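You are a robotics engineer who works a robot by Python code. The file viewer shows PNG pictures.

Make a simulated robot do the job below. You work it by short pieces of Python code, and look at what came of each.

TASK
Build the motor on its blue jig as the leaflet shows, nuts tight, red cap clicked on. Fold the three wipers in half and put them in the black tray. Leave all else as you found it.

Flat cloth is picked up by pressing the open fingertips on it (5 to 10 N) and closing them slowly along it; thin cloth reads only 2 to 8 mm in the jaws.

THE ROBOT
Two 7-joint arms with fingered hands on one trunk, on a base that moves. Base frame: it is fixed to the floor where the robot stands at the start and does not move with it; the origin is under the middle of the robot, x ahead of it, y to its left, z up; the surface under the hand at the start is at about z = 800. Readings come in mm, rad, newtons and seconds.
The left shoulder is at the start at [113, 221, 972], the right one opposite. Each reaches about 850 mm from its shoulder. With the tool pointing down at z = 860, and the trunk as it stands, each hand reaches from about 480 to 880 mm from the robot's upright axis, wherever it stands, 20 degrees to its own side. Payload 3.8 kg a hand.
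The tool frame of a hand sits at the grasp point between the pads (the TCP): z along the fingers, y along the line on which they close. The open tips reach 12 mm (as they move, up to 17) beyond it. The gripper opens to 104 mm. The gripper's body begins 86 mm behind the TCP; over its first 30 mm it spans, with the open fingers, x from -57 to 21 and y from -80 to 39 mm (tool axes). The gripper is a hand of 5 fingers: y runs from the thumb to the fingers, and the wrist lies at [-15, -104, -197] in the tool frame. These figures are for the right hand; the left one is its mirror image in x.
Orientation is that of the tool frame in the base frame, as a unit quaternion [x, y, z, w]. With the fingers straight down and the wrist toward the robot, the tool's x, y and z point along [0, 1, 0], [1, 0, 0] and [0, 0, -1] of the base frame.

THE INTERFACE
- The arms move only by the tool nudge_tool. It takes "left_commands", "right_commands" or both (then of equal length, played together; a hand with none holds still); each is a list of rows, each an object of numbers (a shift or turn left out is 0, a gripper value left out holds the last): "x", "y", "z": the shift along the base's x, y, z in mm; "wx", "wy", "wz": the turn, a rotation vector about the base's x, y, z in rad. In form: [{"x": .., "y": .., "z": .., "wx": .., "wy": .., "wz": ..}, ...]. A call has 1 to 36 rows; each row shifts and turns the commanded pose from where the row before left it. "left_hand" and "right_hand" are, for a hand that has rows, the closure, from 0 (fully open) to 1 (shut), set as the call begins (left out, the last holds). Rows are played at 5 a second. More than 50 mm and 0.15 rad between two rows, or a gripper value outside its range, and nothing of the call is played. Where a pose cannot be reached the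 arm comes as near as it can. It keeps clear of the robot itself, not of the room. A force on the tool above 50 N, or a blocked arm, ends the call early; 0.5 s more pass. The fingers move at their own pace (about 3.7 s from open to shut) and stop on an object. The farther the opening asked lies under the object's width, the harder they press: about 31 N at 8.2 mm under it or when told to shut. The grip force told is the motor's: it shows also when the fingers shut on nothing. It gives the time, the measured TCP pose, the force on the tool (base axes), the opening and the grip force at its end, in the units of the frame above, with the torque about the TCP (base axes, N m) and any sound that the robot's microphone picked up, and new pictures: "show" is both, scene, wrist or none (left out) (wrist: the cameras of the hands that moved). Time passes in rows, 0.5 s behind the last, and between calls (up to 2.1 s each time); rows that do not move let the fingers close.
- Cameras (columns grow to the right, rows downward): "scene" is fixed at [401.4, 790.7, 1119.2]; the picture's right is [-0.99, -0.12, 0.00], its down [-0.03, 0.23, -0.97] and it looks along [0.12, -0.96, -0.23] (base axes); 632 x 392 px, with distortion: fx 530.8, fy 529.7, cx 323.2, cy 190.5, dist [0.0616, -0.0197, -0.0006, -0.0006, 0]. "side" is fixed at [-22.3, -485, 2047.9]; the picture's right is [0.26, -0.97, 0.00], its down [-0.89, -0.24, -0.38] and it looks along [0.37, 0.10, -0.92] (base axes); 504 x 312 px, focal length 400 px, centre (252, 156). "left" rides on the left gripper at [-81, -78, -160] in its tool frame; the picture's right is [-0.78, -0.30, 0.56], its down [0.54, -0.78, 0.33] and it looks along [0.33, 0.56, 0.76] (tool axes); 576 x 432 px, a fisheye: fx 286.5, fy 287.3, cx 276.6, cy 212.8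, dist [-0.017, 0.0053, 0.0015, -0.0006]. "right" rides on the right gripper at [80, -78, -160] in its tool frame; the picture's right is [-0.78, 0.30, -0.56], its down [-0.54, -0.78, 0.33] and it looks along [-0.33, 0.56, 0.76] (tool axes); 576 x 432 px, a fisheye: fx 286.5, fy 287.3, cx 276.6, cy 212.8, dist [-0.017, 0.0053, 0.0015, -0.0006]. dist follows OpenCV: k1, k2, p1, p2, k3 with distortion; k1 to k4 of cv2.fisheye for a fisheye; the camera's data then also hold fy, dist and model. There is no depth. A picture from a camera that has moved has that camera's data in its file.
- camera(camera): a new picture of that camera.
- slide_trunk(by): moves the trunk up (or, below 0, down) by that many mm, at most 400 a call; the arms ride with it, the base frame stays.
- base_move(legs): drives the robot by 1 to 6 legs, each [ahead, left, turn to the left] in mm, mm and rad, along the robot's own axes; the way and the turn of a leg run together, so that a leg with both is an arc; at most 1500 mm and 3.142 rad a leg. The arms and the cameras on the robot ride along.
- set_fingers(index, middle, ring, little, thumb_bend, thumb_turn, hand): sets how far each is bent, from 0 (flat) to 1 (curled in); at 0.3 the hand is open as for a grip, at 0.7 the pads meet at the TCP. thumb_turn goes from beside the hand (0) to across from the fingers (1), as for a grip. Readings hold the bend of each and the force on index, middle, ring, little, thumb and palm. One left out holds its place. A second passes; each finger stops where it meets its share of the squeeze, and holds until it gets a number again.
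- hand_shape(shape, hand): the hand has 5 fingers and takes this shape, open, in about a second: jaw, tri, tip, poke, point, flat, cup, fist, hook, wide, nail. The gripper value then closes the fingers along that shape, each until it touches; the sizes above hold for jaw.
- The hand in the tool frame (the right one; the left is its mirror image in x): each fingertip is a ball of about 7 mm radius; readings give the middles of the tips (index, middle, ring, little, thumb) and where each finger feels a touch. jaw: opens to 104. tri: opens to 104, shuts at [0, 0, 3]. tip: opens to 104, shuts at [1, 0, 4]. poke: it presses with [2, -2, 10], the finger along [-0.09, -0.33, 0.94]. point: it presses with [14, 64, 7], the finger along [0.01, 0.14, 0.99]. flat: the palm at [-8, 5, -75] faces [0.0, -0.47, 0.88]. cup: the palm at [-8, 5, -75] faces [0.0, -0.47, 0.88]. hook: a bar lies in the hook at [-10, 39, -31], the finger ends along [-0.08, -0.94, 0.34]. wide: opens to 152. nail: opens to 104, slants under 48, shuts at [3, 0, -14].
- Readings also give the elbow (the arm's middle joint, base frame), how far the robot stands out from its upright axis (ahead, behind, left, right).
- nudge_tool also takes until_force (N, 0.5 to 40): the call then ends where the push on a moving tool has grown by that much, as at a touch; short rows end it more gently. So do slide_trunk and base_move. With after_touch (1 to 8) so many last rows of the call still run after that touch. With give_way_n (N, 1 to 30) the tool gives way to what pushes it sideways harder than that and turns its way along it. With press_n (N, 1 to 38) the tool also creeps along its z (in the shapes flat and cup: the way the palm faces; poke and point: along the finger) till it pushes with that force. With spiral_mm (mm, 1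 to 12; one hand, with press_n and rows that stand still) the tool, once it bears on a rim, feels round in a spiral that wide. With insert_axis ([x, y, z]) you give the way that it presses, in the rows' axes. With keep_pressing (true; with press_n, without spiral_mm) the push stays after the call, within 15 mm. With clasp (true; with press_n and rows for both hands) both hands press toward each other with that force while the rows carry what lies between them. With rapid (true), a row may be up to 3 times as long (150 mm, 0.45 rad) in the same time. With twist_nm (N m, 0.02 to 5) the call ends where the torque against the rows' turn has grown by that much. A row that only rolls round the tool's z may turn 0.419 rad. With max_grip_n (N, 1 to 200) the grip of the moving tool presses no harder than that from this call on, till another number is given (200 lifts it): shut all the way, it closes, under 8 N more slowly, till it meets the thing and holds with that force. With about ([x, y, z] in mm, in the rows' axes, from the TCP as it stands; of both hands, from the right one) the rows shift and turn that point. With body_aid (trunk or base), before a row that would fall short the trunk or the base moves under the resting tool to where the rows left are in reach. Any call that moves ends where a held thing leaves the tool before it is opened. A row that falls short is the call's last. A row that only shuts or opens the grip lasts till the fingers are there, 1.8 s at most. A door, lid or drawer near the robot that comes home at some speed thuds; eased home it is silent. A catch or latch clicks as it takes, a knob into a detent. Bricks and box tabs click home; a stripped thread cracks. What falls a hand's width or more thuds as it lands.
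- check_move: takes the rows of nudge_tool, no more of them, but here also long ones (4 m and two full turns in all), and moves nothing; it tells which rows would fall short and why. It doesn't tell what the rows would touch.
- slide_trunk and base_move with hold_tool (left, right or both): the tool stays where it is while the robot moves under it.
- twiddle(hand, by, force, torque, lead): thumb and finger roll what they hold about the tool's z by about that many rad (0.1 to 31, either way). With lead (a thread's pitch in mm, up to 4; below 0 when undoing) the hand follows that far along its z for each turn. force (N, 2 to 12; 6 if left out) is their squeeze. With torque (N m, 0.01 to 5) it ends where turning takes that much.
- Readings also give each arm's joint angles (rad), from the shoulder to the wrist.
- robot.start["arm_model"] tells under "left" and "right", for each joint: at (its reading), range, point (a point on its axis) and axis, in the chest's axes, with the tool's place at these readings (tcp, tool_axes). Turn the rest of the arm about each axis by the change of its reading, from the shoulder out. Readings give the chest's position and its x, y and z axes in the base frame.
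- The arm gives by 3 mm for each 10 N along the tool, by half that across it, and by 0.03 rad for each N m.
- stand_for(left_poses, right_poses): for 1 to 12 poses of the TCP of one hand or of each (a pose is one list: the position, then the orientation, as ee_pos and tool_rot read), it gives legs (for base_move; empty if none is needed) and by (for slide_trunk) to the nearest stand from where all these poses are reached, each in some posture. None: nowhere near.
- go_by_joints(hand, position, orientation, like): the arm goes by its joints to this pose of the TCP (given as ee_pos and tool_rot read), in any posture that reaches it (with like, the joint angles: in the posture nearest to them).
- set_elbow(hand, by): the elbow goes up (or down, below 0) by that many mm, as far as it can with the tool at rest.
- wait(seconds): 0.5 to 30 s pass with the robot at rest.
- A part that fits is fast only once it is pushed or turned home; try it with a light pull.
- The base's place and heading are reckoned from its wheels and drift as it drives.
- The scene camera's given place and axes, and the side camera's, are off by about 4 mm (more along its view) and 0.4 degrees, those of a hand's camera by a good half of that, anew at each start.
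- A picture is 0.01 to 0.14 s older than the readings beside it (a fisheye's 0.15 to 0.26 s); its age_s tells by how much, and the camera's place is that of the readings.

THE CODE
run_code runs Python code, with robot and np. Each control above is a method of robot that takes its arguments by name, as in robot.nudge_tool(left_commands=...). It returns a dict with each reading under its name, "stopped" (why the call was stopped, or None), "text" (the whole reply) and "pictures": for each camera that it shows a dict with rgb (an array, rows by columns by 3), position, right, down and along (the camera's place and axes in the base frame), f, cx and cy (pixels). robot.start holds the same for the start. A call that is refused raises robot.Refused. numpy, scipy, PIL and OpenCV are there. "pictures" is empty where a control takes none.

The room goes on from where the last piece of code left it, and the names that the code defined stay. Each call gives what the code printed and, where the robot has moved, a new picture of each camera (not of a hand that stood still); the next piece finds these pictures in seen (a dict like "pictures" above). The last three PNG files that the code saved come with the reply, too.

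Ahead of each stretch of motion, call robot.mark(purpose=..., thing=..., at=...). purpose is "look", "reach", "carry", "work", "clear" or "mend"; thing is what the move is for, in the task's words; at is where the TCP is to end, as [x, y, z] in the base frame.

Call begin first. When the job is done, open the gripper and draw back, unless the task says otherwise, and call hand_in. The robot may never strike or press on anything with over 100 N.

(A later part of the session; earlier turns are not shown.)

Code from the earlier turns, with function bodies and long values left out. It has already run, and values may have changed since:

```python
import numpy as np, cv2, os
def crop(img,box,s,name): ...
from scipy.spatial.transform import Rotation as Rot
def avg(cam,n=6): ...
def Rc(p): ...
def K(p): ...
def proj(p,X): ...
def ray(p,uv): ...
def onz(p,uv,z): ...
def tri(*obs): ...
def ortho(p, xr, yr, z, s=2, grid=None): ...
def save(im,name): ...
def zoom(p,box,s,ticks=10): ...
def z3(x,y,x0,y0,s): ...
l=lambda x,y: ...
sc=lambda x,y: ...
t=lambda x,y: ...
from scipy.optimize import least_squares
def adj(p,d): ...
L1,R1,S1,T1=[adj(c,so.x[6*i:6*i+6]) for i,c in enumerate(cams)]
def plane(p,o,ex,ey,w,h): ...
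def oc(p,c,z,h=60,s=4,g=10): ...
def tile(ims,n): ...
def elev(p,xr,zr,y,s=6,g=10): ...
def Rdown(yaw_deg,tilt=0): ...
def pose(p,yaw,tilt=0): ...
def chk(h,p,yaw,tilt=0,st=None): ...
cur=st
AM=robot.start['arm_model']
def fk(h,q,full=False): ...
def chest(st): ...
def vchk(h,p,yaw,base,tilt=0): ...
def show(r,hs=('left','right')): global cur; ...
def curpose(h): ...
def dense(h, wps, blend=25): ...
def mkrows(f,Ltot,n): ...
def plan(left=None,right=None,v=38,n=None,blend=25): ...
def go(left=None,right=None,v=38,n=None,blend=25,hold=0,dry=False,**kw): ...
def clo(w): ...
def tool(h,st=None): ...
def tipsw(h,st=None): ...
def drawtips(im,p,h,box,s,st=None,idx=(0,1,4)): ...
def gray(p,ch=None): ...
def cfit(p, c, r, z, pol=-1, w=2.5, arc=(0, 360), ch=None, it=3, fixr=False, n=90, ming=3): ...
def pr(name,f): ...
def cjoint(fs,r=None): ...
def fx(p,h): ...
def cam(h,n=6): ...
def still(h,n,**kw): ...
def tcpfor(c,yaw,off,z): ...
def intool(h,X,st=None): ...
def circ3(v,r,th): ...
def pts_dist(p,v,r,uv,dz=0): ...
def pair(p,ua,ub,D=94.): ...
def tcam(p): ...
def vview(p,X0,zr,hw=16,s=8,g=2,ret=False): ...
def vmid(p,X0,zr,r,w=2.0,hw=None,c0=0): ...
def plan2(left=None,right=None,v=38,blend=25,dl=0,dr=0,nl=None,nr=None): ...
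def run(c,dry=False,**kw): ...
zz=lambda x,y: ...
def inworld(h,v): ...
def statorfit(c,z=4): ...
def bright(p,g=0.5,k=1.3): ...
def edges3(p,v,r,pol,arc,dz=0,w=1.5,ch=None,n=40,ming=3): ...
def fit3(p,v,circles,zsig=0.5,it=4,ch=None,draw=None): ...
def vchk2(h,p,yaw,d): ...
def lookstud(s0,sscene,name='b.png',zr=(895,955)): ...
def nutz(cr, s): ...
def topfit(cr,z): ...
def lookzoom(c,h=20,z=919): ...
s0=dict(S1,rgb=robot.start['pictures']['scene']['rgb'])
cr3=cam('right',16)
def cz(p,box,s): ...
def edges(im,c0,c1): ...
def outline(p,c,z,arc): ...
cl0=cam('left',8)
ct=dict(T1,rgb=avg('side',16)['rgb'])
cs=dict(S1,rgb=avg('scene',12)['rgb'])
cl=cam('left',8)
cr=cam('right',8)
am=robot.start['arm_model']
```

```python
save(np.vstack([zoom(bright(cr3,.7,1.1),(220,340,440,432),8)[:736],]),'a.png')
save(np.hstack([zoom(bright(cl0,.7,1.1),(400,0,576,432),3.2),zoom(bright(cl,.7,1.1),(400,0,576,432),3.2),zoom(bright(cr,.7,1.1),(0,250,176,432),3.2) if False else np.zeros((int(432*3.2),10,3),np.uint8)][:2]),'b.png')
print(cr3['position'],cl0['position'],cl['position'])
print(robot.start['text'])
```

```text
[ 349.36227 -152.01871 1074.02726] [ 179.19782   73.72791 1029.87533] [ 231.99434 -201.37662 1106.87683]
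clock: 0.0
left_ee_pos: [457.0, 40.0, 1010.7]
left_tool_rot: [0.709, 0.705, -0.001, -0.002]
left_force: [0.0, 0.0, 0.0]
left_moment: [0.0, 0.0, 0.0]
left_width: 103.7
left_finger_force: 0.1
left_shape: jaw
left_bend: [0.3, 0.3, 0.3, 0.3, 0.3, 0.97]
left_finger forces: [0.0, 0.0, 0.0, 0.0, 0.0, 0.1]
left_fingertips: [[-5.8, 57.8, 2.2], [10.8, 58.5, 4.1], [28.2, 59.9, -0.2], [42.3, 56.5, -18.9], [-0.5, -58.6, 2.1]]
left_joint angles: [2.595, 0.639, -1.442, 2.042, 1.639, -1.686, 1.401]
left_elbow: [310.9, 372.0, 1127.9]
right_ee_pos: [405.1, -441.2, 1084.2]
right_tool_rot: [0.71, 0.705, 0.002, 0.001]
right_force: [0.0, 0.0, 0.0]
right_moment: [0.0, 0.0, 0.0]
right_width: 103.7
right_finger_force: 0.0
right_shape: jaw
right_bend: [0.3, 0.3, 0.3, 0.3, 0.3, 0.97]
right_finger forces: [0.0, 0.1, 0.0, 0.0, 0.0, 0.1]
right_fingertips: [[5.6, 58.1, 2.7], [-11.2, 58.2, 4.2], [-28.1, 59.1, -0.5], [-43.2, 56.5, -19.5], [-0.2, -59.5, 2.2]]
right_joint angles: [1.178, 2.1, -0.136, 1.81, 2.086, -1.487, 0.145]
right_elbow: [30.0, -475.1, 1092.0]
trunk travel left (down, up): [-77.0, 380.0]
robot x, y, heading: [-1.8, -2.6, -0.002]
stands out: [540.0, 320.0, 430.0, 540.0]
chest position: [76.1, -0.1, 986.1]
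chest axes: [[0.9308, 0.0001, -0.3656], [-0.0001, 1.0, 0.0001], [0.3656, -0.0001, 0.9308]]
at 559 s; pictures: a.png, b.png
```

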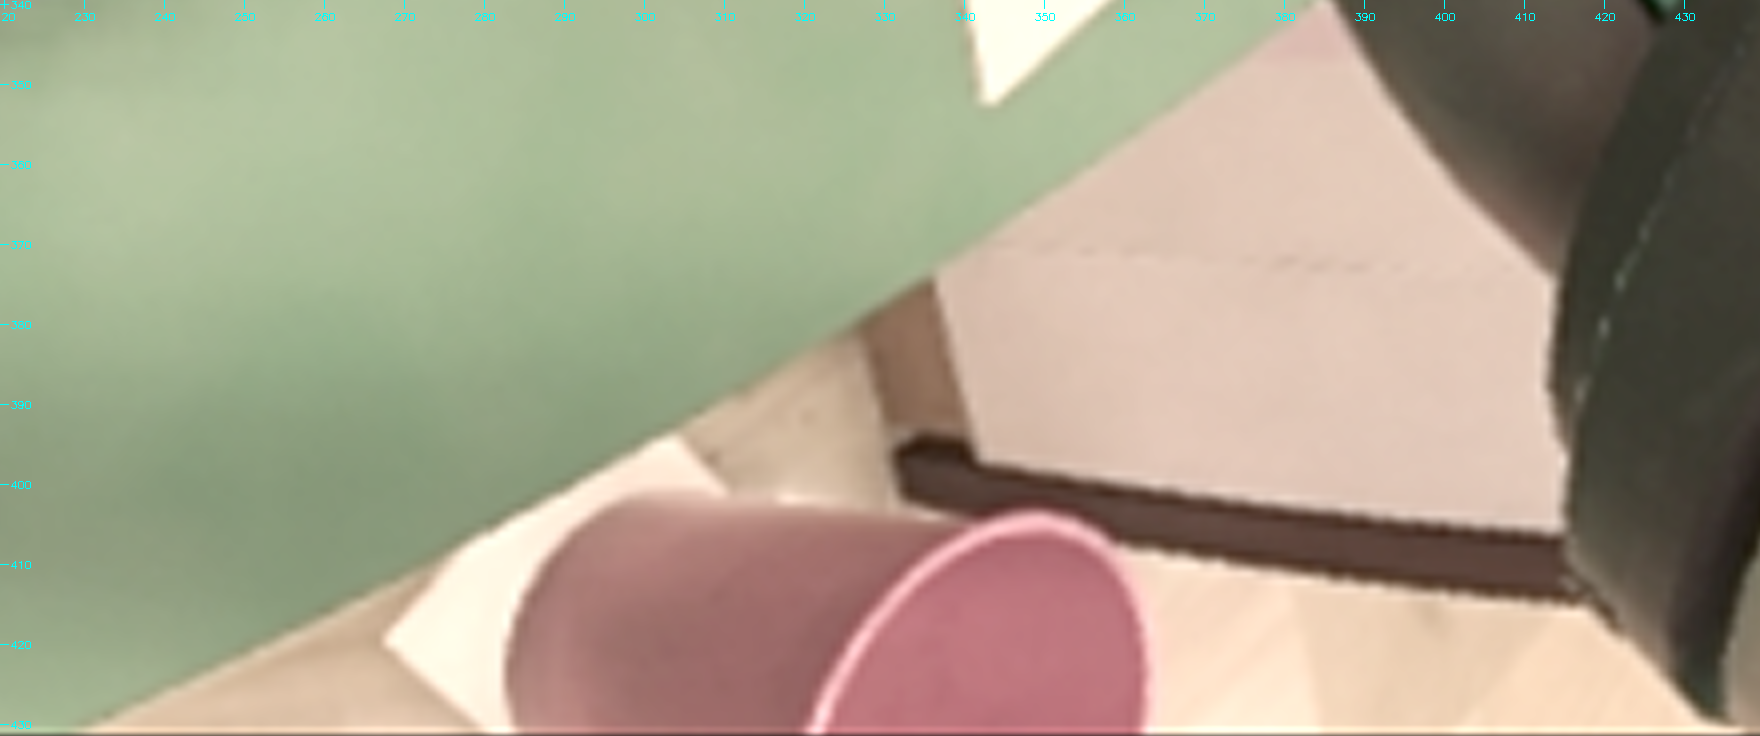

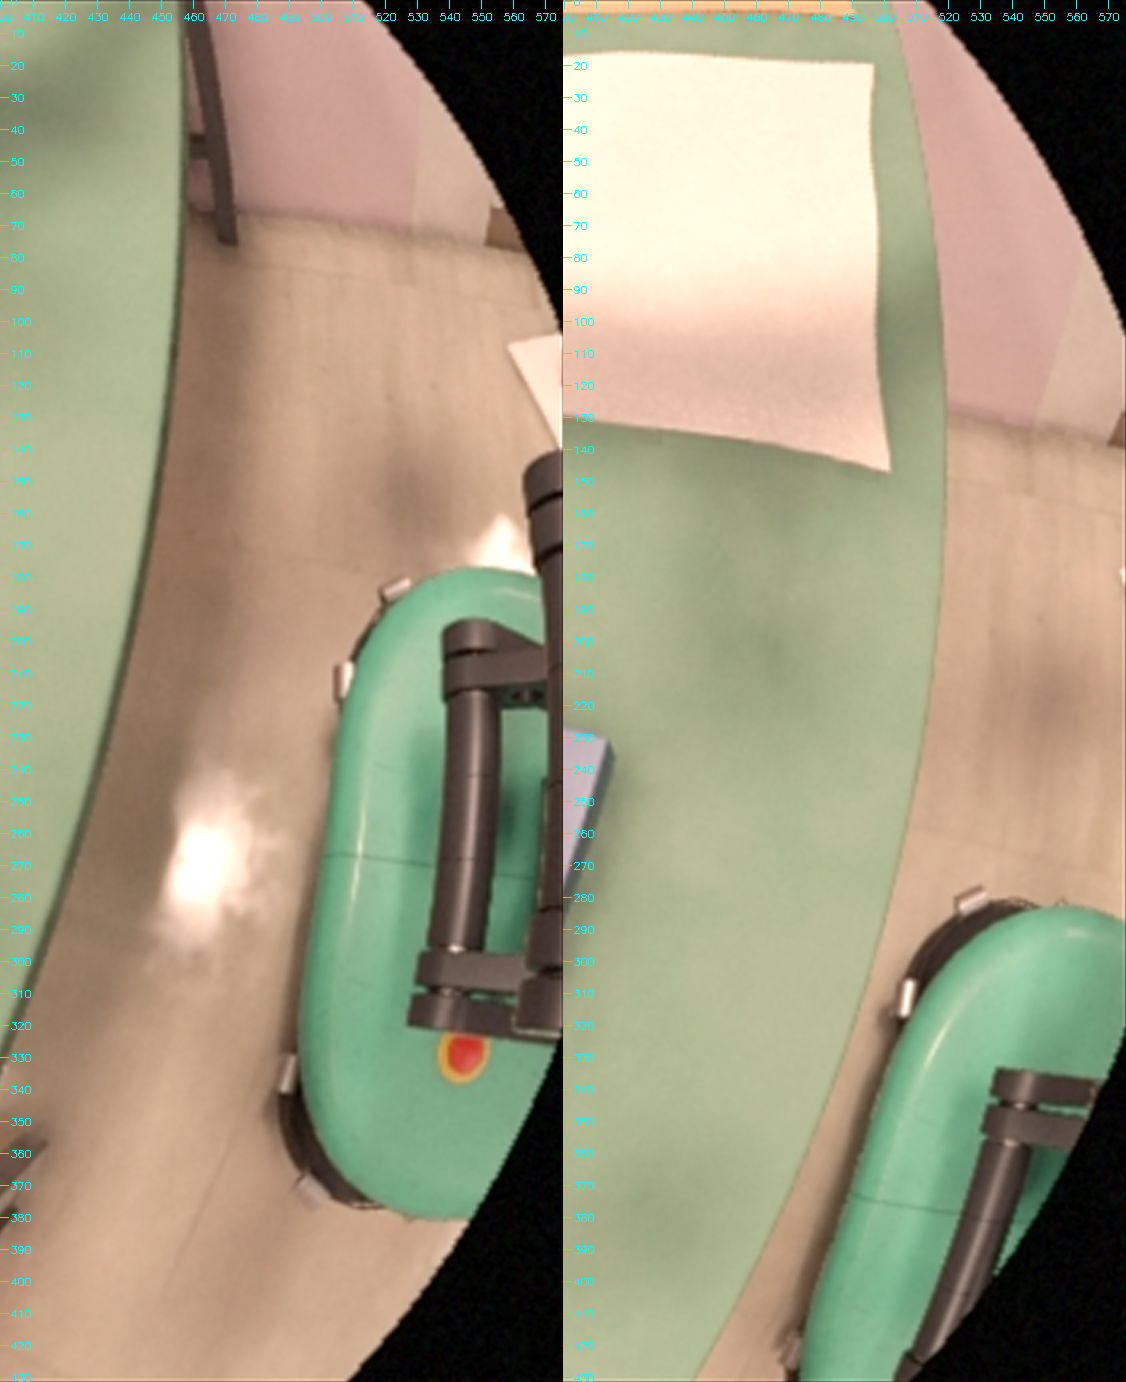

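```python
print('wall foot',[onz(cl0,u,0).round() for u in ((475,67),(528,72),(552,75))],[onz(cl,u,0).round() for u in ((520,129),(547,134),(570,138))],[onz(cr3,u,0).round() for u in((327,380),(331,395))],onz(cs,(573,387),0).round(),onz(cs,(540,383),0).round())
print('leg foot',onz(cl0,(470,76),0).round())
print('paper',onz(cl0,(558,107),0).round(),onz(cr3,(267,419),0).round(),onz(cr3,(304,394),0).round())
print('bin base',[onz(cr3,u,0).round() for u in ((284,431),(282.5,422),(286,411),(292,404),(301,401))])
for z in (250,300,350):
    P=np.array([onz(cr3,u,z)[:2] for u in ((320.5,431),(326,420),(336,409),(349,403),(358,406),(363,418),(363,431))])
    so=least_squares(lambda v:np.linalg.norm(P-v[:2],axis=1)-v[2],np.r_[P.mean(0),100]); print('bin top',z,so.x.round())
print('bin scene',[ (cs['position']+ray(cs,(618,385))*t).round() for t in (1800,1900,2000)])
print('pole',onz(cr3,(332,399),0).round())
# base lidar blocks seen in both left views
print(tri((cl0,(523,183)),(cl,(527,281))),tri((cl0,(507,212)),(cl,(507,312))),tri((cl0,(489,335)),(cl,(471,422))))
print('seam',tri((cl0,(501,267)),(cl,(488.5,373))))
print('bar ends',tri((cl0,(538,198)),(cl,(533,335))))
for z in (200,250): print(z,[onz(cl0,u,z).round() for u in ((575,181),(550,177),(525,186),(510,212),(501,267),(493,330),(503,368),(530,380),(546,380))])
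```

```text
wall foot [array([  115., -1009.,     0.]), array([-155., -986.,    0.]), array([-282., -979.,    0.])] [array([ -22., -993.,    0.]), array([-156., -979.,    0.]), array([-275., -972.,    0.])] [array([-364., -953.,    0.]), array([-455., -938.,    0.])] [-268. -984.    0.] [-161. -993.    0.]
leg foot [ 147. -948.    0.]
paper [-263. -790.    0.] [-330. -572.    0.] [-341. -796.    0.]
bin base [array([-442., -616.,    0.]), array([-394., -631.,    0.]), array([-356., -672.,    0.]), array([-344., -716.,    0.]), array([-362., -765.,    0.])]
bin top 250 [-472. -736.  134.]
bin top 300 [-422. -700.  126.]
bin top 350 [-373. -665.  118.]
bin scene [array([-252., -633.,  238.]), array([-288., -712.,  189.]), array([-324., -791.,  140.])]
pole [-480. -934.    0.]
(array([  -7.6, -338.6,  172.2]), [[-0.4, 0.1], [0.4, -0.0]]) (array([  46.9, -238.8,  179.1]), [[0.0, 0.0], [-0.0, 0.0]]) (array([ 50.6, 110.8, 172.5]), [[-0.6, -0.0], [0.5, 0.1]])
seam (array([ 66.5, -64.2, 252.9]), [[-1.2, 0.0], [1.1, 0.1]])
bar ends (array([  13. , -187.3,  421.1]), [[-1.6, 0.2], [1.6, 0.1]])
200 [array([-192., -350.,  200.]), array([-100., -354.,  200.]), array([  -9., -317.,  200.]), array([  41., -232.,  200.]), array([ 55., -74., 200.]), array([ 45.,  95., 200.]), array([-15., 190., 200.]), array([-108.,  212.,  200.]), array([-159.,  207.,  200.])]
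250 [array([-170., -325.,  250.]), array([ -83., -328.,  250.]), array([   2., -293.,  250.]), array([  49., -214.,  250.]), array([ 63., -65., 250.]), array([ 53.,  93., 250.]), array([ -3., 183., 250.]), array([-91., 204., 250.]), array([-138.,  199.,  250.])]
at 559 s; pictures: none, as the robot has not moved
```

```python
def sidev(p,y,xr,zr,s=1.0,g=50):
    xs=xr[1]-(np.arange(int((xr[1]-xr[0])*s))+.5)/s; zs=zr[1]-(np.arange(int((zr[1]-zr[0])*s))+.5)/s
    X,Z=np.meshgrid(xs,zs); uv=proj(p,np.stack([X.ravel(),np.full(X.size,y),Z.ravel()],1)).astype(np.float32)
    im=cv2.remap(p['rgb'],uv[:,0].reshape(X.shape),uv[:,1].reshape(X.shape),cv2.INTER_CUBIC); ov=im.copy()
    for x in np.arange(np.ceil(xr[0]/g)*g,xr[1],g):
        c=int((xr[1]-x)*s); cv2.line(ov,(c,0),(c,im.shape[0]),(0,255,255),1)
    for z in np.arange(np.ceil(zr[0]/g)*g,zr[1],g):
        r_=int((zr[1]-z)*s); cv2.line(ov,(0,r_),(im.shape[1],r_),(0,255,255),1)
    im=cv2.addWeighted(im,.7,ov,.3,0)
    for x in np.arange(np.ceil(xr[0]/g)*g,xr[1],g): cv2.putText(im,str(int(x)),(int((xr[1]-x)*s)+2,12),0,.4,(255,255,0),1)
    for z in np.arange(np.ceil(zr[0]/g)*g,zr[1],g): cv2.putText(im,str(int(z)),(2,int((zr[1]-z)*s)-2),0,.4,(255,255,0),1)
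    return im
save(np.hstack([sidev(bright(s0,.8,1.05),0,(-100,400),(400,1300),1.2),sidev(bright(cs,.8,1.05),-70,(-200,300),(400,1300),1.2)]),'a.png')
t0=dict(T1,rgb=robot.start['pictures']['side']['rgb'])
save(np.hstack([cv2.resize(t0['rgb'],None,fx=1.8,fy=1.8),cv2.resize(ct['rgb'],None,fx=1.8,fy=1.8)]),'b.png')
P,O,pts,axs=fk('right',cur['right_joint angles'],True); print(pts.round(),P.round())
```

```text
[[  40. -152.    0.]
 [  40. -221.    0.]
 [  40. -309.    2.]
 [  55. -512.   32.]
 [ 113. -489.  122.]
 [ 219. -384.  288.]
 [ 266. -384.  259.]] [ 388. -368.  142.]
at 559 s; pictures: a.png, b.png
```

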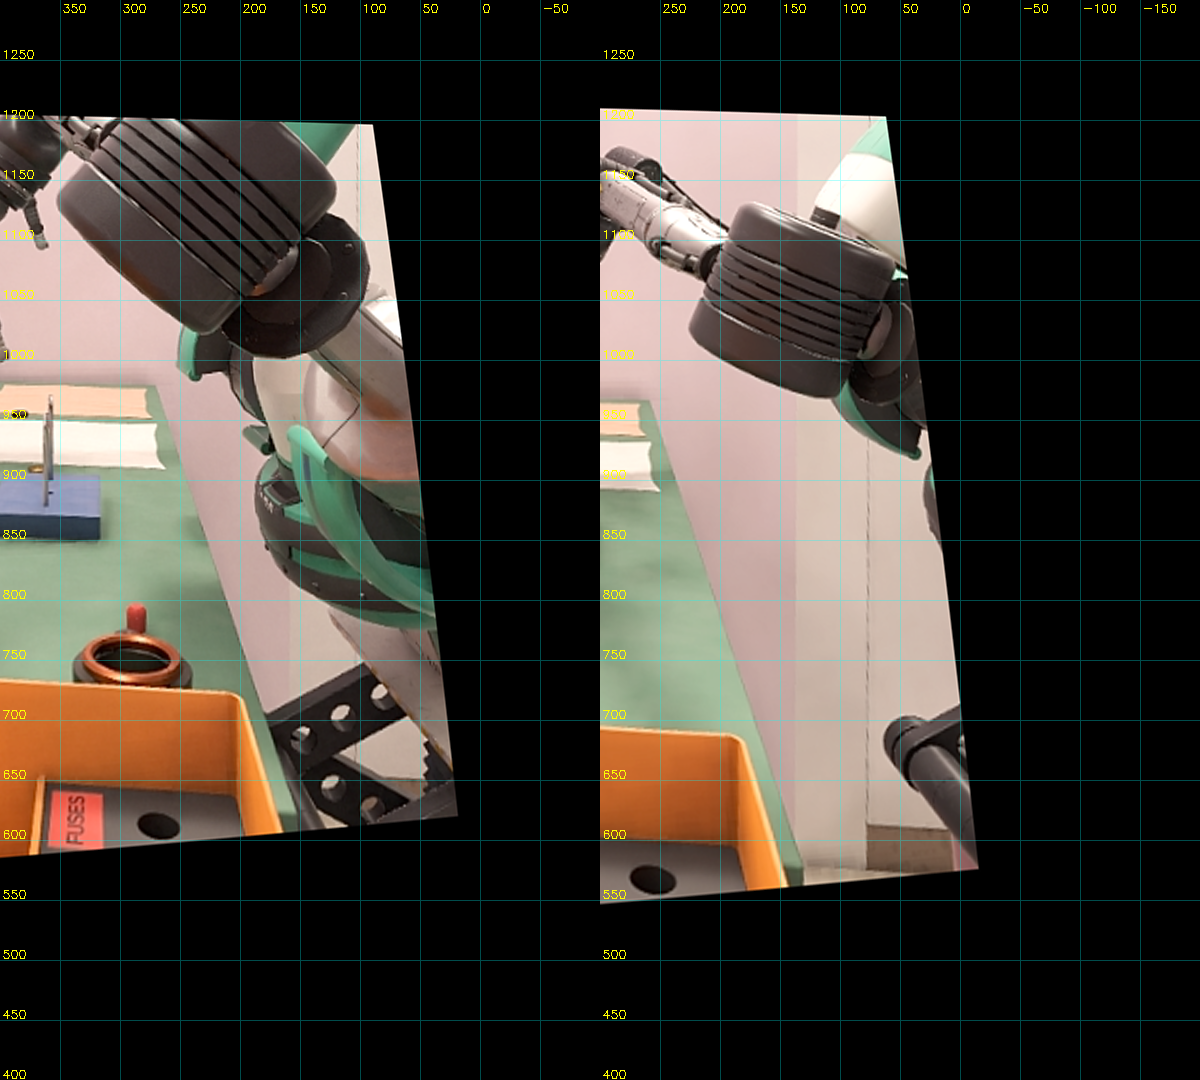

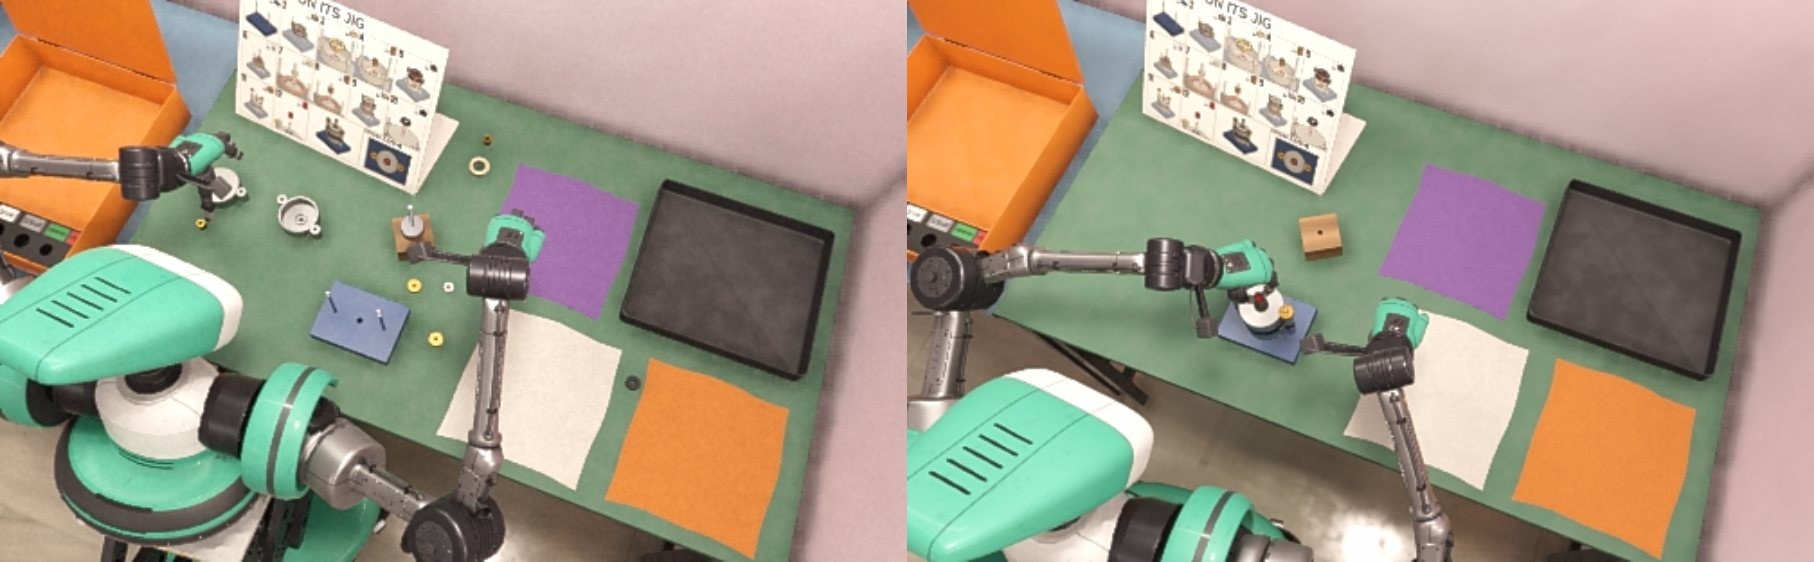

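```python
def Rz(a): return Rot.from_euler('z',a,degrees=True)
b0=cur['robot x, y, heading']; CH_R=(Rot.from_euler('z',-b0[2]).as_matrix())@np.array(cur['chest axes']).T
CH_P=Rot.from_euler('z',-b0[2]).apply(np.array(cur['chest position'])-[b0[0],b0[1],0])
def chest(st): 
    Rm=Rz(st[2]).as_matrix(); return np.array([st[0],st[1],0])+Rm@CH_P, Rm@CH_R
def arm(h,q,st):
    cp,cR=chest(st); P,O,pts,ax=fk(h,q,True); return cp+cR@P,cR@O,cp+pts@cR.T,ax@cR.T
Q0={'right':np.array([0.6,1.2,0.3,1.6,1.6,-1.2,0.4]),'left':np.array(cur['left_joint angles'])}
def swivel(h,pts):
    s,e,w=pts[1],pts[3],pts[5]; d=(w-s)/np.linalg.norm(w-s); up=np.array([0,0,1.])-d[2]*d; up/=np.linalg.norm(up)
    out=np.cross(d,up)*(1 if h=='right' else -1); return np.degrees(np.arctan2((e-s)@up,(e-s)@out))
def ik(h,p,Rt,st,sw=10,q0=None):
    rg=np.array(AM[h]['range']); q0=np.clip(np.array(cur[h+'_joint angles']) if q0 is None else q0,rg[:,0]+.06,rg[:,1]-.06)
    def f(q):
        P,O,pts,_=arm(h,q,st); return np.r_[P-p,200*Rot.from_matrix(O@Rt.as_matrix().T).as_rotvec(),0.3*(swivel(h,pts)-sw)]
    so=least_squares(f,q0,bounds=(rg[:,0]+.05,rg[:,1]-.05),max_nfev=60); P,O,pts,ax=arm(h,so.x,st)
    return dict(q=so.x,err=np.linalg.norm(so.fun[:6]),pts=pts,sw=swivel(h,pts),P=P,O=O,d=np.linalg.norm(pts[5]-pts[1]))
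def segd(a,b,c,d):
    t=np.linspace(0,1,25)[:,None]; A=a+(b-a)*t; Bb=c+(d-c)*t; return np.linalg.norm(A[:,None]-Bb[None],axis=2).min()
def wall(P): return (P[1]+1009+0.095*(P[0]-115))*0.9955
def clear(h,s):
    pts=s['pts']; o={}
    if h=='right':
        hb=[s['P']+s['O']@np.array(v) for v in ((-58,41,-60),(-58,41,-110),(-58,-52,-129),(-50,35,-20))]
        o['elbow-wall']=wall(pts[3])-80; o['wrist-wall']=wall(pts[5])-60; o['hand-wall']=min(wall(x) for x in hb)
    else:
        m0,m1=np.array([346,-210,830.]),np.array([346,-210,950.])
        o['up-mot']=segd(pts[1],pts[3],m0,m1)-45-8; o['elb-mot']=segd(pts[3],pts[3],m0,m1)-85-8; o['fore-mot']=segd(pts[3],pts[5],m0,m1)-40-8
    return {k:int(v) for k,v in o.items()}
def binclear(st):
    v=Rz(-st[2]).apply(np.array([-450-st[0],-722-st[1],0]))[:2]; lo=np.array([-330+100,-285+100]); hi=np.array([235-100,285-100])
    return np.linalg.norm(v-np.clip(v,lo,hi))-100-130
def tabclear(st): return (205+0.103*st[1]-st[0])*0.9947-195
def rep(st,items,sws=(0,25)):
    print('stand',st,'bin',int(binclear(st)),'table',int(tabclear(st)))
    for nm,h,p,yaw,tilt in items:
        for sw in sws:
            s=ik(h,np.array(p,float),Rdown(yaw,tilt),st,sw)
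            print('  ',nm,h,'sw',int(s['sw']),'err %.0f d %.0f'%(s['err'],s['d']),'elbow',s['pts'][3].round(),clear(h,s),s['q'].round(1))
print(Rdown(0,20).as_matrix()[:,2])
print([swivel(h,arm(h,np.array(cur[h+'_joint angles']),(b0[0],b0[1],np.degrees(b0[2])))[2]) for h in ('left','right')])
rep((-250,-300,-15),[('white','left',(319,-441,815),-22,0),('white','right',(295,-642,815),2,0),('whiteUp','left',(319,-441,990),-22,0),('whiteUp','right',(295,-642,990),2,0)])
rep((-90,-440,-27),[('purple','left',(623,-425,815),-22,0),('purple','right',(599,-623,815),2,0),('tray0','left',(672,-745,950),-30,20),('tray0','right',(650,-945,950),-8,20),('tray1','left',(535,-731,830),-30,20),('tray1','right',(514,-930,830),-8,20)])
rep((-200,-300,-30),[('orange','left',(288,-741,815),-35,0),('orange','right',(265,-935,815),-15,0),('orangeUp','left',(288,-741,990),-35,0),('orangeUp','right',(265,-935,990),-15,0)])
```

```text
[ 0.34202014  0.         -0.93969262]
[np.float64(6.786701561258226), np.float64(-16.999146315741555)]
stand (-250, -300, -15) bin 44 table 226
   white left sw 0 err 0 d 418 elbow [201. -61. 989.] {'up-mot': 158, 'elb-mot': 118, 'fore-mot': 93} [ 2.   0.5 -1.5  1.9  1.  -1.4  1.2]
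   white left sw 24 err 0 d 418 elbow [ 180.  -71. 1086.] {'up-mot': 202, 'elb-mot': 162, 'fore-mot': 124} [ 2.4  0.5 -2.   1.9  1.3 -1.1  1.4]
   white right sw 0 err 0 d 410 elbow [ -97. -818.  989.] {'elbow-wall': 90, 'wrist-wall': 294, 'hand-wall': 318} [-1.1  2.1  1.6  1.9  1.3 -1.1  0.6]
   white right sw 24 err 0 d 410 elbow [-101. -794. 1087.] {'elbow-wall': 113, 'wrist-wall': 294, 'hand-wall': 318} [-0.5  2.2  0.8  1.9  1.5 -0.8  0.7]
   whiteUp left sw 0 err 0 d 469 elbow [ 188.  -84. 1068.] {'up-mot': 181, 'elb-mot': 141, 'fore-mot': 166} [ 2.3  0.4 -1.3  1.6  1.3 -1.6  1. ]
   whiteUp left sw 24 err 0 d 469 elbow [ 146.  -72. 1145.] {'up-mot': 258, 'elb-mot': 218, 'fore-mot': 221} [ 2.7  0.5 -1.8  1.6  1.6 -1.3  1.1]
   whiteUp right sw 0 err 0 d 462 elbow [ -85. -795. 1068.] {'elbow-wall': 113, 'wrist-wall': 294, 'hand-wall': 318} [-0.7  2.2  1.5  1.7  1.6 -1.3  0.5]
   whiteUp right sw 24 err 0 d 462 elbow [-119. -765. 1145.] {'elbow-wall': 141, 'wrist-wall': 294, 'hand-wall': 318} [-0.2  2.3  0.9  1.7  2.  -1.   0.4]
stand (-90, -440, -27) bin 0 table 53
   purple left sw 0 err 0 d 433 elbow [ 335. -109.  989.] {'up-mot': 39, 'elb-mot': 16, 'fore-mot': 20} [ 2.1  1.2 -1.7  1.8  1.2 -1.1  0.7]
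   purple left sw 21 err 0 d 433 elbow [ 325. -123. 1071.] {'up-mot': 76, 'elb-mot': 57, 'fore-mot': 63} [ 2.8  1.1 -2.5  1.8  1.4 -0.9  0.8]
   purple right sw 5 err 143 d 440 elbow [  68. -934.  991.] {'elbow-wall': -9, 'wrist-wall': 214, 'hand-wall': 260} [-1.1  2.5  1.5  1.8  1.  -0.6  0.9]
   purple right sw 5 err 143 d 440 elbow [  68. -934.  991.] {'elbow-wall': -9, 'wrist-wall': 214, 'hand-wall': 260} [-1.1  2.5  1.5  1.8  1.  -0.6  0.9]
   tray0 left sw 0 err 0 d 571 elbow [ 386. -364. 1031.] {'up-mot': 100, 'elb-mot': 85, 'fore-mot': 130} [ 2.2  0.3 -1.5  1.   1.  -1.   0.8]
   tray0 left sw 24 err 0 d 571 elbow [ 370. -365. 1082.] {'up-mot': 120, 'elb-mot': 112, 'fore-mot': 157} [ 2.4  0.3 -2.   1.   1.4 -0.8  0.9]
   tray0 right sw 0 err 76 d 551 elbow [  67. -933. 1008.] {'elbow-wall': -8, 'wrist-wall': 38, 'hand-wall': 49} [-1.   2.5  1.6  1.2  1.3 -0.5  0.4]
   tray0 right sw 0 err 76 d 551 elbow [  67. -933. 1010.] {'elbow-wall': -8, 'wrist-wall': 38, 'hand-wall': 49} [-1.   2.5  1.6  1.2  1.3 -0.5  0.4]
   tray1 left sw 0 err 0 d 449 elbow [ 401. -306.  975.] {'up-mot': 43, 'elb-mot': 20, 'fore-mot': 65} [ 2.   0.5 -1.6  1.7  0.6 -1.2  1.3]
   tray1 left sw 25 err 0 d 449 elbow [ 385. -318. 1066.] {'up-mot': 87, 'elb-mot': 69, 'fore-mot': 114} [ 2.3  0.5 -2.   1.7  0.8 -1.   1.6]
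   tray1 right sw 4 err 0 d 497 elbow [  21. -959.  988.] {'elbow-wall': -39, 'wrist-wall': 48, 'hand-wall': 57} [-1.1  2.3  1.5  1.5  1.1 -0.6  0.6]
   tray1 right sw 25 err 0 d 497 elbow [  28. -943. 1054.] {'elbow-wall': -22, 'wrist-wall': 48, 'hand-wall': 57} [-0.8  2.4  1.   1.5  1.3 -0.4  0.8]
stand (-200, -300, -30) bin 75 table 177
   orange left sw 0 err 0 d 547 elbow [ 238. -341.  990.] {'up-mot': 121, 'elb-mot': 81, 'fore-mot': 126} [ 2.  -0.  -1.5  1.2  1.  -1.4  1.2]
   orange left sw 24 err 0 d 547 elbow [ 224. -342. 1053.] {'up-mot': 153, 'elb-mot': 114, 'fore-mot': 159} [ 2.3 -0.1 -1.9  1.2  1.4 -1.2  1.3]
   orange right sw 0 err 0 d 531 elbow [-157. -835.  990.] {'elbow-wall': 67, 'wrist-wall': 30, 'hand-wall': 23} [-1.1  2.2  1.5  1.3  1.6 -1.   0.1]
   orange right sw 25 err 0 d 531 elbow [-150. -821. 1058.] {'elbow-wall': 82, 'wrist-wall': 30, 'hand-wall': 23} [-0.7  2.3  0.9  1.3  2.  -0.7  0. ]
   orangeUp left sw 0 err 0 d 587 elbow [ 198. -361. 1072.] {'up-mot': 186, 'elb-mot': 150, 'fore-mot': 195} [ 2.3 -0.2 -1.3  0.9  1.2 -1.5  0.9]
   orangeUp left sw 25 err 0 d 587 elbow [ 183. -349. 1113.] {'up-mot': 207, 'elb-mot': 176, 'fore-mot': 221} [ 2.5 -0.1 -1.7  0.9  1.6 -1.4  1. ]
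   orangeUp right sw 0 err 0 d 572 elbow [-127. -809. 1072.] {'elbow-wall': 95, 'wrist-wall': 30, 'hand-wall': 23} [-0.7  2.4  1.4  1.   1.8 -1.3 -0. ]
   orangeUp right sw 24 err 0 d 572 elbow [-132. -787. 1120.] {'elbow-wall': 117, 'wrist-wall': 30, 'hand-wall': 23} [-0.5  2.5  0.9  1.   2.2 -1.1 -0.1]
at 559 s; pictures: none, as the robot has not moved
```

```python
QB=np.array([2.4,0.6,-1.9,1.6,1.3,-1.0,1.0])
def rep(st,items,sws=(20,45)):
    print('stand',st,'bin',int(binclear(st)),'table',int(tabclear(st)))
    for nm,h,p,yaw,tilt in items:
        for sw in sws:
            s=ik(h,np.array(p,float),Rdown(yaw,tilt),st,sw,QB*[1,1,1,1,1,1,1 if h=='left' else 0.5])
            print('  ',nm,h,'sw',int(s['sw']),'err %.0f d %.0f'%(s['err'],s['d']),s['pts'][3].round(),clear(h,s),s['q'].round(2))
print(AM['left']['range'])
rep((-250,-300,-15),[('white','left',(319,-441,815),-22,0),('white','right',(295,-642,815),2,0),('whiteUp','right',(295,-642,990),2,0)])
rep((-80,-385,-22),[('purple','left',(623,-425,815),-22,0),('purple','right',(599,-623,815),2,0),('tray0','left',(672,-745,950),-30,22),('tray0','right',(640,-943,950),-12,22),('tray1','left',(540,-728,830),-30,22),('tray1','right',(510,-925,830),-12,22)])
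rep((-200,-300,-30),[('orange','left',(288,-741,815),-35,0),('orange','right',(265,-935,815),-15,0),('orangeUp','right',(265,-935,990),-15,0)])
```

```text
[[-1.15192, 2.96706], [-0.40143, 2.56563], [-2.56563, 2.56563], [0.03491, 2.51327], [-2.86234, 2.86234], [-2.00713, 2.00713], [-3.00197, 3.00197]]
stand (-250, -300, -15) bin 44 table 226
   white left sw 19 err 0 d 418 [ 186.  -66. 1067.] {'up-mot': 192, 'elb-mot': 152, 'fore-mot': 117} [ 2.35  0.51 -1.88  1.86  1.24 -1.16  1.34]
   white left sw 45 err 0 d 418 [ 145. -101. 1151.] {'up-mot': 251, 'elb-mot': 211, 'fore-mot': 151} [ 2.7   0.33 -2.26  1.86  1.48 -0.84  1.43]
   white right sw 20 err 0 d 410 [-101. -802. 1068.] {'elbow-wall': 105, 'wrist-wall': 294, 'hand-wall': 318} [ 2.59  0.96 -2.21  1.9   1.47 -0.83  0.69]
   white right sw 33 err 0 d 410 [ -98. -776. 1118.] {'elbow-wall': 131, 'wrist-wall': 294, 'hand-wall': 318} [ 2.81  0.81 -2.52  1.9   1.62 -0.65  0.7 ]
   whiteUp right sw 20 err 0 d 462 [-113. -774. 1131.] {'elbow-wall': 132, 'wrist-wall': 294, 'hand-wall': 318} [ 2.86  0.84 -2.14  1.66  1.89 -1.1   0.44]
   whiteUp right sw 23 err 1 d 462 [-116. -767. 1141.] {'elbow-wall': 138, 'wrist-wall': 294, 'hand-wall': 318} [ 2.92  0.81 -2.21  1.66  1.94 -1.06  0.43]
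stand (-80, -385, -22) bin 36 table 49
   purple left sw 19 err 0 d 455 [ 355.  -99. 1062.] {'up-mot': 77, 'elb-mot': 64, 'fore-mot': 70} [ 2.48  0.87 -2.14  1.7   1.38 -0.93  0.91]
   purple left sw 38 err 0 d 455 [ 339. -128. 1120.] {'up-mot': 102, 'elb-mot': 95, 'fore-mot': 97} [ 2.73  0.7  -2.52  1.7   1.59 -0.71  0.93]
   purple right sw 19 err 0 d 556 [ 192. -768. 1038.] {'elbow-wall': 167, 'wrist-wall': 341, 'hand-wall': 365} [ 2.21  0.21 -1.88  1.13  1.57 -0.89  0.58]
   purple right sw 44 err 0 d 556 [ 189. -735. 1089.] {'elbow-wall': 199, 'wrist-wall': 341, 'hand-wall': 365} [ 2.43  0.09 -2.27  1.13  2.   -0.68  0.52]
   tray0 left sw 20 err 0 d 615 [ 336. -387. 1045.] {'up-mot': 111, 'elb-mot': 107, 'fore-mot': 152} [ 2.24 -0.13 -1.82  0.51  1.37 -0.8   0.7 ]
   tray0 left sw 45 err 0 d 615 [ 325. -392. 1063.] {'up-mot': 121, 'elb-mot': 122, 'fore-mot': 167} [ 2.34 -0.18 -2.22  0.51  1.79 -0.7   0.7 ]
   tray0 right sw 19 err 0 d 616 [ 166. -806. 1044.] {'elbow-wall': 127, 'wrist-wall': 59, 'hand-wall': 55} [ 2.25  0.36 -1.97  0.49  2.06 -0.66 -0.12]
   tray0 right sw 44 err 0 d 616 [ 168. -794. 1061.] {'elbow-wall': 138, 'wrist-wall': 59, 'hand-wall': 55} [ 2.35  0.29 -2.42  0.49  2.57 -0.59 -0.23]
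   tray1 left sw 20 err 0 d 504 [ 378. -307. 1035.] {'up-mot': 55, 'elb-mot': 39, 'fore-mot': 84} [ 2.2   0.17 -1.87  1.45  0.79 -1.03  1.5 ]
   tray1 left sw 45 err 0 d 504 [ 343. -331. 1101.] {'up-mot': 106, 'elb-mot': 101, 'fore-mot': 146} [ 2.47  0.04 -2.21  1.45  1.   -0.82  1.71]
   tray1 right sw 20 err 0 d 483 [  17. -907. 1039.] {'elbow-wall': 11, 'wrist-wall': 65, 'hand-wall': 61} [ 2.42  0.97 -2.2   1.56  1.16 -0.42  0.8 ]
   tray1 right sw 33 err 0 d 483 [  29. -890. 1080.] {'elbow-wall': 30, 'wrist-wall': 65, 'hand-wall': 61} [ 2.61  0.84 -2.52  1.56  1.17 -0.28  0.97]
stand (-200, -300, -30) bin 75 table 177
   orange left sw 19 err 0 d 547 [ 229. -341. 1041.] {'up-mot': 144, 'elb-mot': 105, 'fore-mot': 150} [ 2.21 -0.05 -1.8   1.19  1.3  -1.2   1.25]
   orange left sw 45 err 0 d 547 [ 195. -350. 1095.] {'up-mot': 193, 'elb-mot': 159, 'fore-mot': 204} [ 2.45 -0.15 -2.13  1.19  1.66 -0.97  1.28]
   orange right sw 19 err 0 d 531 [-153. -825. 1045.] {'elbow-wall': 77, 'wrist-wall': 30, 'hand-wall': 23} [ 2.4   0.88 -2.15  1.29  1.87 -0.8   0.06]
   orange right sw 36 err 0 d 531 [-139. -807. 1086.] {'elbow-wall': 96, 'wrist-wall': 30, 'hand-wall': 23} [ 2.59  0.76 -2.52  1.29  2.18 -0.65 -0.04]
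   orangeUp right sw 20 err 0 d 572 [-133. -793. 1110.] {'elbow-wall': 111, 'wrist-wall': 30, 'hand-wall': 23} [ 2.65  0.71 -2.16  1.01  2.1  -1.12 -0.08]
   orangeUp right sw 37 err 0 d 572 [-128. -771. 1141.] {'elbow-wall': 133, 'wrist-wall': 30, 'hand-wall': 23} [ 2.79  0.6  -2.52  1.    2.42 -1.01 -0.18]
at 559 s; pictures: none, as the robot has not moved
```

```python
TC=np.array([611,-840.]); U=np.array([np.cos(np.radians(-6)),np.sin(np.radians(-6))]); V=np.array([-U[1],U[0]])
def trayp(u,v,z): return np.r_[TC+u*U+v*V,z]
def wristp(h,p,yaw,tilt): return np.array(p)+Rdown(yaw,tilt).apply([-15 if h=='right' else 15,-104,-197])
def elb(h,st,w,sw):
    cp,cR=chest(st); s=cp+cR@np.array([39.6,-221 if h=='right' else 221,0]); d=np.linalg.norm(w-s); e=(w-s)/d
    a=(d*d+293**2-330**2)/(2*d); rho=np.sqrt(max(293**2-a*a,0)); up=np.array([0,0,1.])-e[2]*e; up/=np.linalg.norm(up); out=np.cross(e,up)*(1 if h=='right' else -1)
    return s+a*e+rho*(np.cos(np.radians(sw))*out+np.sin(np.radians(sw))*up),d
res=[]
for x in range(-110,-49,10):
  for y in range(-460,-319,10):
    for th in range(-36,-3,3):
        st=(x,y,th)
        eL,dL=elb('left',st,wristp('left',trayp(50,112,932),-30,30),10); eR,dR=elb('right',st,wristp('right',trayp(50,-83,932),-10,30),10)
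        eR1,_=elb('right',st,wristp('right',trayp(-90,-83,822),-10,5),10); eL1,_=elb('left',st,wristp('left',trayp(-90,112,822),-30,5),10)
        m=[(615-dL)*1.5,(615-dR)*1.5,wall(eR1)-85,binclear(st),tabclear(st)-15,np.linalg.norm(eL1-[346,-210,950])-93]
        res.append((min(m),st,np.round(m)))
res.sort(key=lambda t:-t[0])
for r_ in res[:8]: print(r_)
s=ik('right',trayp(50,-83,932),Rdown(-10,30),res[0][1],20,QB); print(s['pts'][5].round(),wristp('right',trayp(50,-83,932),-10,30).round(),s['d'])
```

```text
(np.float64(26.841603230808005), (-80, -380, -21), array([36., 28., 27., 37., 35., 39.]))
(25.63448299999999, (-70, -370, -21), array([36., 34., 33., 50., 26., 39.]))
(np.float64(25.111206927411445), (-70, -360, -21), array([25., 26., 43., 59., 27., 38.]))
(24.609942000000018, (-70, -380, -24), array([66., 25., 27., 52., 25., 43.]))
(np.float64(22.782078905559132), (-70, -380, -21), array([47., 41., 23., 40., 25., 40.]))
(np.float64(21.30848306045759), (-90, -390, -21), array([36., 22., 21., 24., 43., 39.]))
(np.float64(20.60559998790535), (-80, -370, -21), array([26., 21., 37., 46., 36., 38.]))
(np.float64(19.83998202124279), (-70, -380, -18), array([27., 56., 20., 29., 25., 38.]))
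[ 463. -910. 1051.] [ 464. -910. 1051.] 595.8767158310217
at 559 s; pictures: none, as the robot has not moved
```

```python
W=(-250,-300,-15); T=(-78,-375,-22); O_=(-200,-300,-30)
qa=np.array(cur['right_joint angles']); sb=ik('right',np.array([295,-642,900.]),Rdown(2,0),W,20,QB); qb=sb['q']; print(qb.round(2))
for t in np.linspace(0,1,9):
    P,O,pts,_=arm('right',qa+(qb-qa)*t,W); print(P.round(),O[:,2].round(2),'elbow',pts[3].round(),int(wall(pts[3])),'wrist',pts[5].round())
def legto(st):
    b=cur['robot x, y, heading']; dth=np.radians(st[2])-b[2]
    d=Rot.from_euler('z',-b[2]).apply([st[0]-b[0],st[1]-b[1],0]); k=1 if abs(dth)<1e-4 else (dth/2)/np.sin(dth/2)
    v=Rot.from_euler('z',-dth/2).apply(d)*k; return [float(v[0]),float(v[1]),float(dth)]
def legpath(leg,n=8):
    b=cur['robot x, y, heading']; out=[]
    for t in np.linspace(0,1,n+1)[1:]:
        a=leg[2]*t; k=1 if abs(a)<1e-4 else np.sin(a/2)/(a/2); d=Rot.from_euler('z',b[2]+a/2).apply([leg[0]*t*k,leg[1]*t*k,0]); out.append((b[0]+d[0],b[1]+d[1],np.degrees(b[2]+a)))
    return out
lg=legto(W); print(lg,[(np.round(s_).tolist(),int(binclear(s_))) for s_ in legpath(lg,4)])
```

```text
[ 2.75  0.92 -2.19  1.82  1.7  -0.95  0.57]
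[ 126. -781.  975.] [-0.    0.01 -1.  ] elbow [-248. -832.  995.] 142 wrist [  22. -770. 1172.]
[ 139. -784.  951.] [ 0.04  0.14 -0.99] elbow [-251. -832.  969.] 141 wrist [  26. -799. 1144.]
[ 164. -766.  929.] [ 0.07  0.27 -0.96] elbow [-236. -833.  945.] 141 wrist [  46. -809. 1114.]
[ 198. -727.  915.] [ 0.07  0.37 -0.93] elbow [-207. -834.  931.] 143 wrist [  79. -798. 1091.]
[ 231. -676.  909.] [ 0.05  0.41 -0.91] elbow [-170. -833.  934.] 148 wrist [ 118. -765. 1079.]
[ 257. -624.  905.] [ 0.01  0.39 -0.92] elbow [-134. -829.  955.] 155 wrist [ 152. -721. 1077.]
[ 275. -592.  899.] [-0.02  0.31 -0.95] elbow [-108. -821.  994.] 166 wrist [ 177. -679. 1080.]
[ 287. -594.  893.] [-0.02  0.17 -0.99] elbow [ -98. -808. 1045.] 179 wrist [ 190. -654. 1085.]
[ 295. -642.  900.] [-0. -0. -1.] elbow [-111. -791. 1100.] 195 wrist [ 191. -661. 1097.]
[-52.31074756432726, -239.72056861032257, -0.2567993877991494] [([-182.0, -129.0, -4.0], 194), ([-201.0, -188.0, -8.0], 147), ([-224.0, -245.0, -11.0], 97), ([-250.0, -300.0, -15.0], 44)]
at 559 s; pictures: none, as the robot has not moved
```

```python
robot.mark(purpose='clear',thing='red cap',at=[395,-135,1010])
c=plan2(left=[((345.6,-210.7,990),-48),((395,-135,1012),-7)],v=30,blend=15,dl=3,nl=10)
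run(c,left_hand=clo(45),max_grip_n=200)
robot.mark(purpose='reach',thing='white wiper',at=[295,-642,900])
show(robot.hand_shape(shape='jaw',hand='left'),['left']); show(robot.hand_shape(shape='jaw',hand='right'),['right'])
r=show(robot.base_move(legs=[legto(W)]))
print(cur['robot x, y, heading'],cur['left_elbow'],cur['right_elbow'],cur['chest position'])
```

```text
t 562.6 stopped: None
left [ 395.  -135.2 1013. ] yaw -6.9 z [ 0.001 -0.004 -1.   ] F [-0.4, 0.0, 0.2] M [0.0, -0.05, 0.01] w 45.5 g 0.0 [0.1, 0.1, 0.1, 0.1, 0.1, 0.1]
  | left joints allow a turn about the tool's z of: [2.094, -1.047]
t 563.5 stopped: None
left [ 394.9 -135.2 1012.8] yaw -7.0 z [ 0.001 -0.004 -1.   ] F [-0.5, 0.0, -0.1] M [0.0, -0.11, 0.01] w 95.9 g 0.1 [0.0, 0.0, 0.0, 0.0, 0.1, 0.0]
t 564.7 stopped: None
right [ 319.8 -439.8  974.3] yaw 0.2 z [-0.006  0.003 -1.   ] F [-0.5, 0.4, 0.1] M [-0.06, -0.08, -0.04] w 100.3 g 0.1 [0.1, 0.1, 0.0, 0.0, 0.1, 0.1]
t 567.5 stopped: None
left [ 271.9 -524.3 1013.5] yaw -22.7 z [ 0.002  0.001 -1.   ] F [-0.4, -0.1, 0.0] M [0.0, -0.05, 0.02] w 97.6 g 0.0 [0.0, 0.1, 0.0, 0.0, 0.1, 0.0]
right [ 117.2 -797.1  974.3] yaw -15.5 z [-0.002  0.003 -1.   ] F [-0.4, 0.4, 0.0] M [-0.05, -0.05, -0.04] w 102.2 g 0.1 [0.0, 0.0, 0.1, 0.1, 0.0, 0.1]
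[-250.7, -311.3, -0.278] [165.0, -153.0, 1122.9] [-258.1, -840.0, 994.9] [-180.5, -330.5, 985.1]
at 568 s; pictures: scene, right, left, side
```

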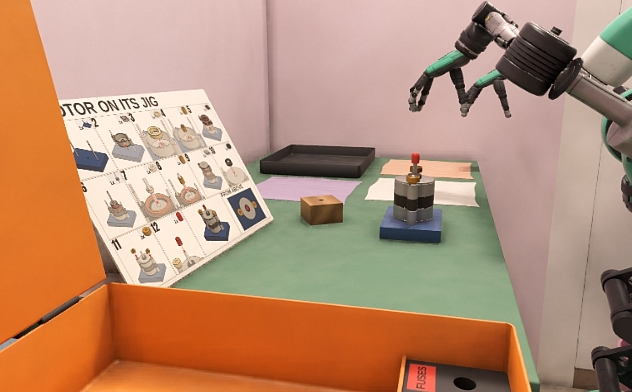

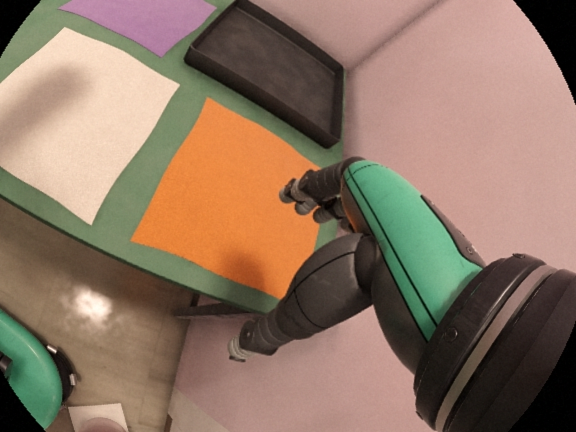

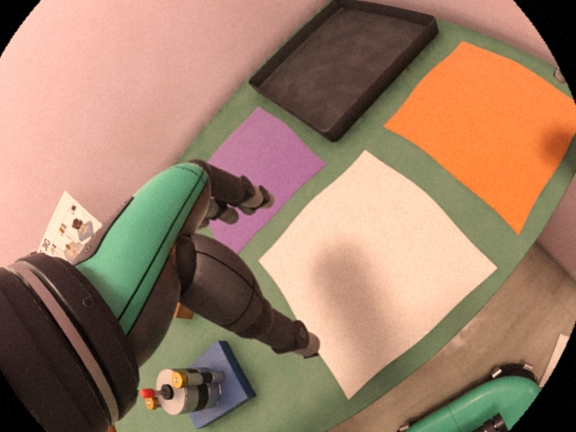

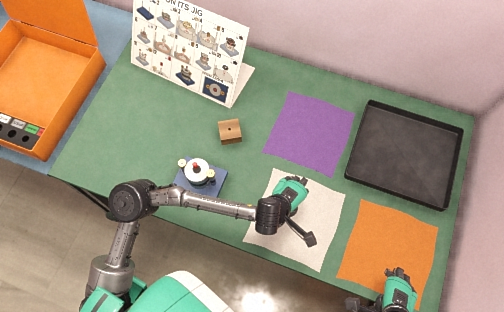

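```python
cl=cam('left',8); cr=cam('right',8); ct=dict(T1,rgb=avg('side',8)['rgb']); clW,crW=cl,cr
save(np.hstack([ortho(cl,(120,500),(-720,-360),802,1.7,50),ortho(cr,(120,500),(-720,-360),804,1.7,50),ortho(ct,(120,500),(-720,-360),802,1.7,50)]),'a.png')
def cmask(im,kind):
    x=im.astype(float); R_,G_,B_=x[...,0],x[...,1],x[...,2]
    if kind=='white': return (R_>G_*1.0)&(B_>0.72*R_)&(G_>0.8*R_)&(R_>110)&(B_<R_)
    if kind=='orange': return (R_>1.25*G_)&(B_<0.55*R_)&(R_>90)
    if kind=='purple': return (B_>1.15*G_)&(R_>1.15*G_)
def corners(p,kind,xr,yr,z,s=2):
    im=ortho(p,xr,yr,z,s); m=cv2.morphologyEx(cmask(cv2.GaussianBlur(im,(0,0),1),kind).astype(np.uint8),cv2.MORPH_OPEN,np.ones((3,3)))
    n,lab,stt,_=cv2.connectedComponentsWithStats(m); k=1+stt[1:,4].argmax(); rr,cc=np.nonzero(lab==k)
    P=np.c_[xr[1]-(rr+.5)/s,yr[1]-(cc+.5)/s]; u=P@U; v=P@V
    C=[P[(a*u+b*v).argmax()] for a,b in((1,1),(1,-1),(-1,-1),(-1,1))]
    return np.round(C,1),P
for nm,p_,z in(('L',cl,802),('R',cr,804),('T',ct,802)):
    C,P=corners(p_,'white',(150,480),(-700,-380),z); print(nm,C.tolist(),P.mean(0).round(1),len(P)/4)
save(np.hstack([ortho(x,(-700,400),(-1100,-200),0,0.8,100) for x in (cr,cl)]),'b.png')
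```

```text
L [[453.2, -438.8], [413.2, -687.8], [153.8, -648.2], [240.8, -412.2]] [ 334.3 -577.5] 37620.75
R [[450.8, -451.8], [414.8, -696.8], [156.2, -657.2], [183.8, -511.2]] [ 314.8 -568.1] 59059.25
T [[444.8, -539.2], [419.8, -677.8], [163.8, -642.8], [193.2, -397.2]] [ 289.7 -576.3] 39140.5
at 583 s; pictures: a.png, b.png
```

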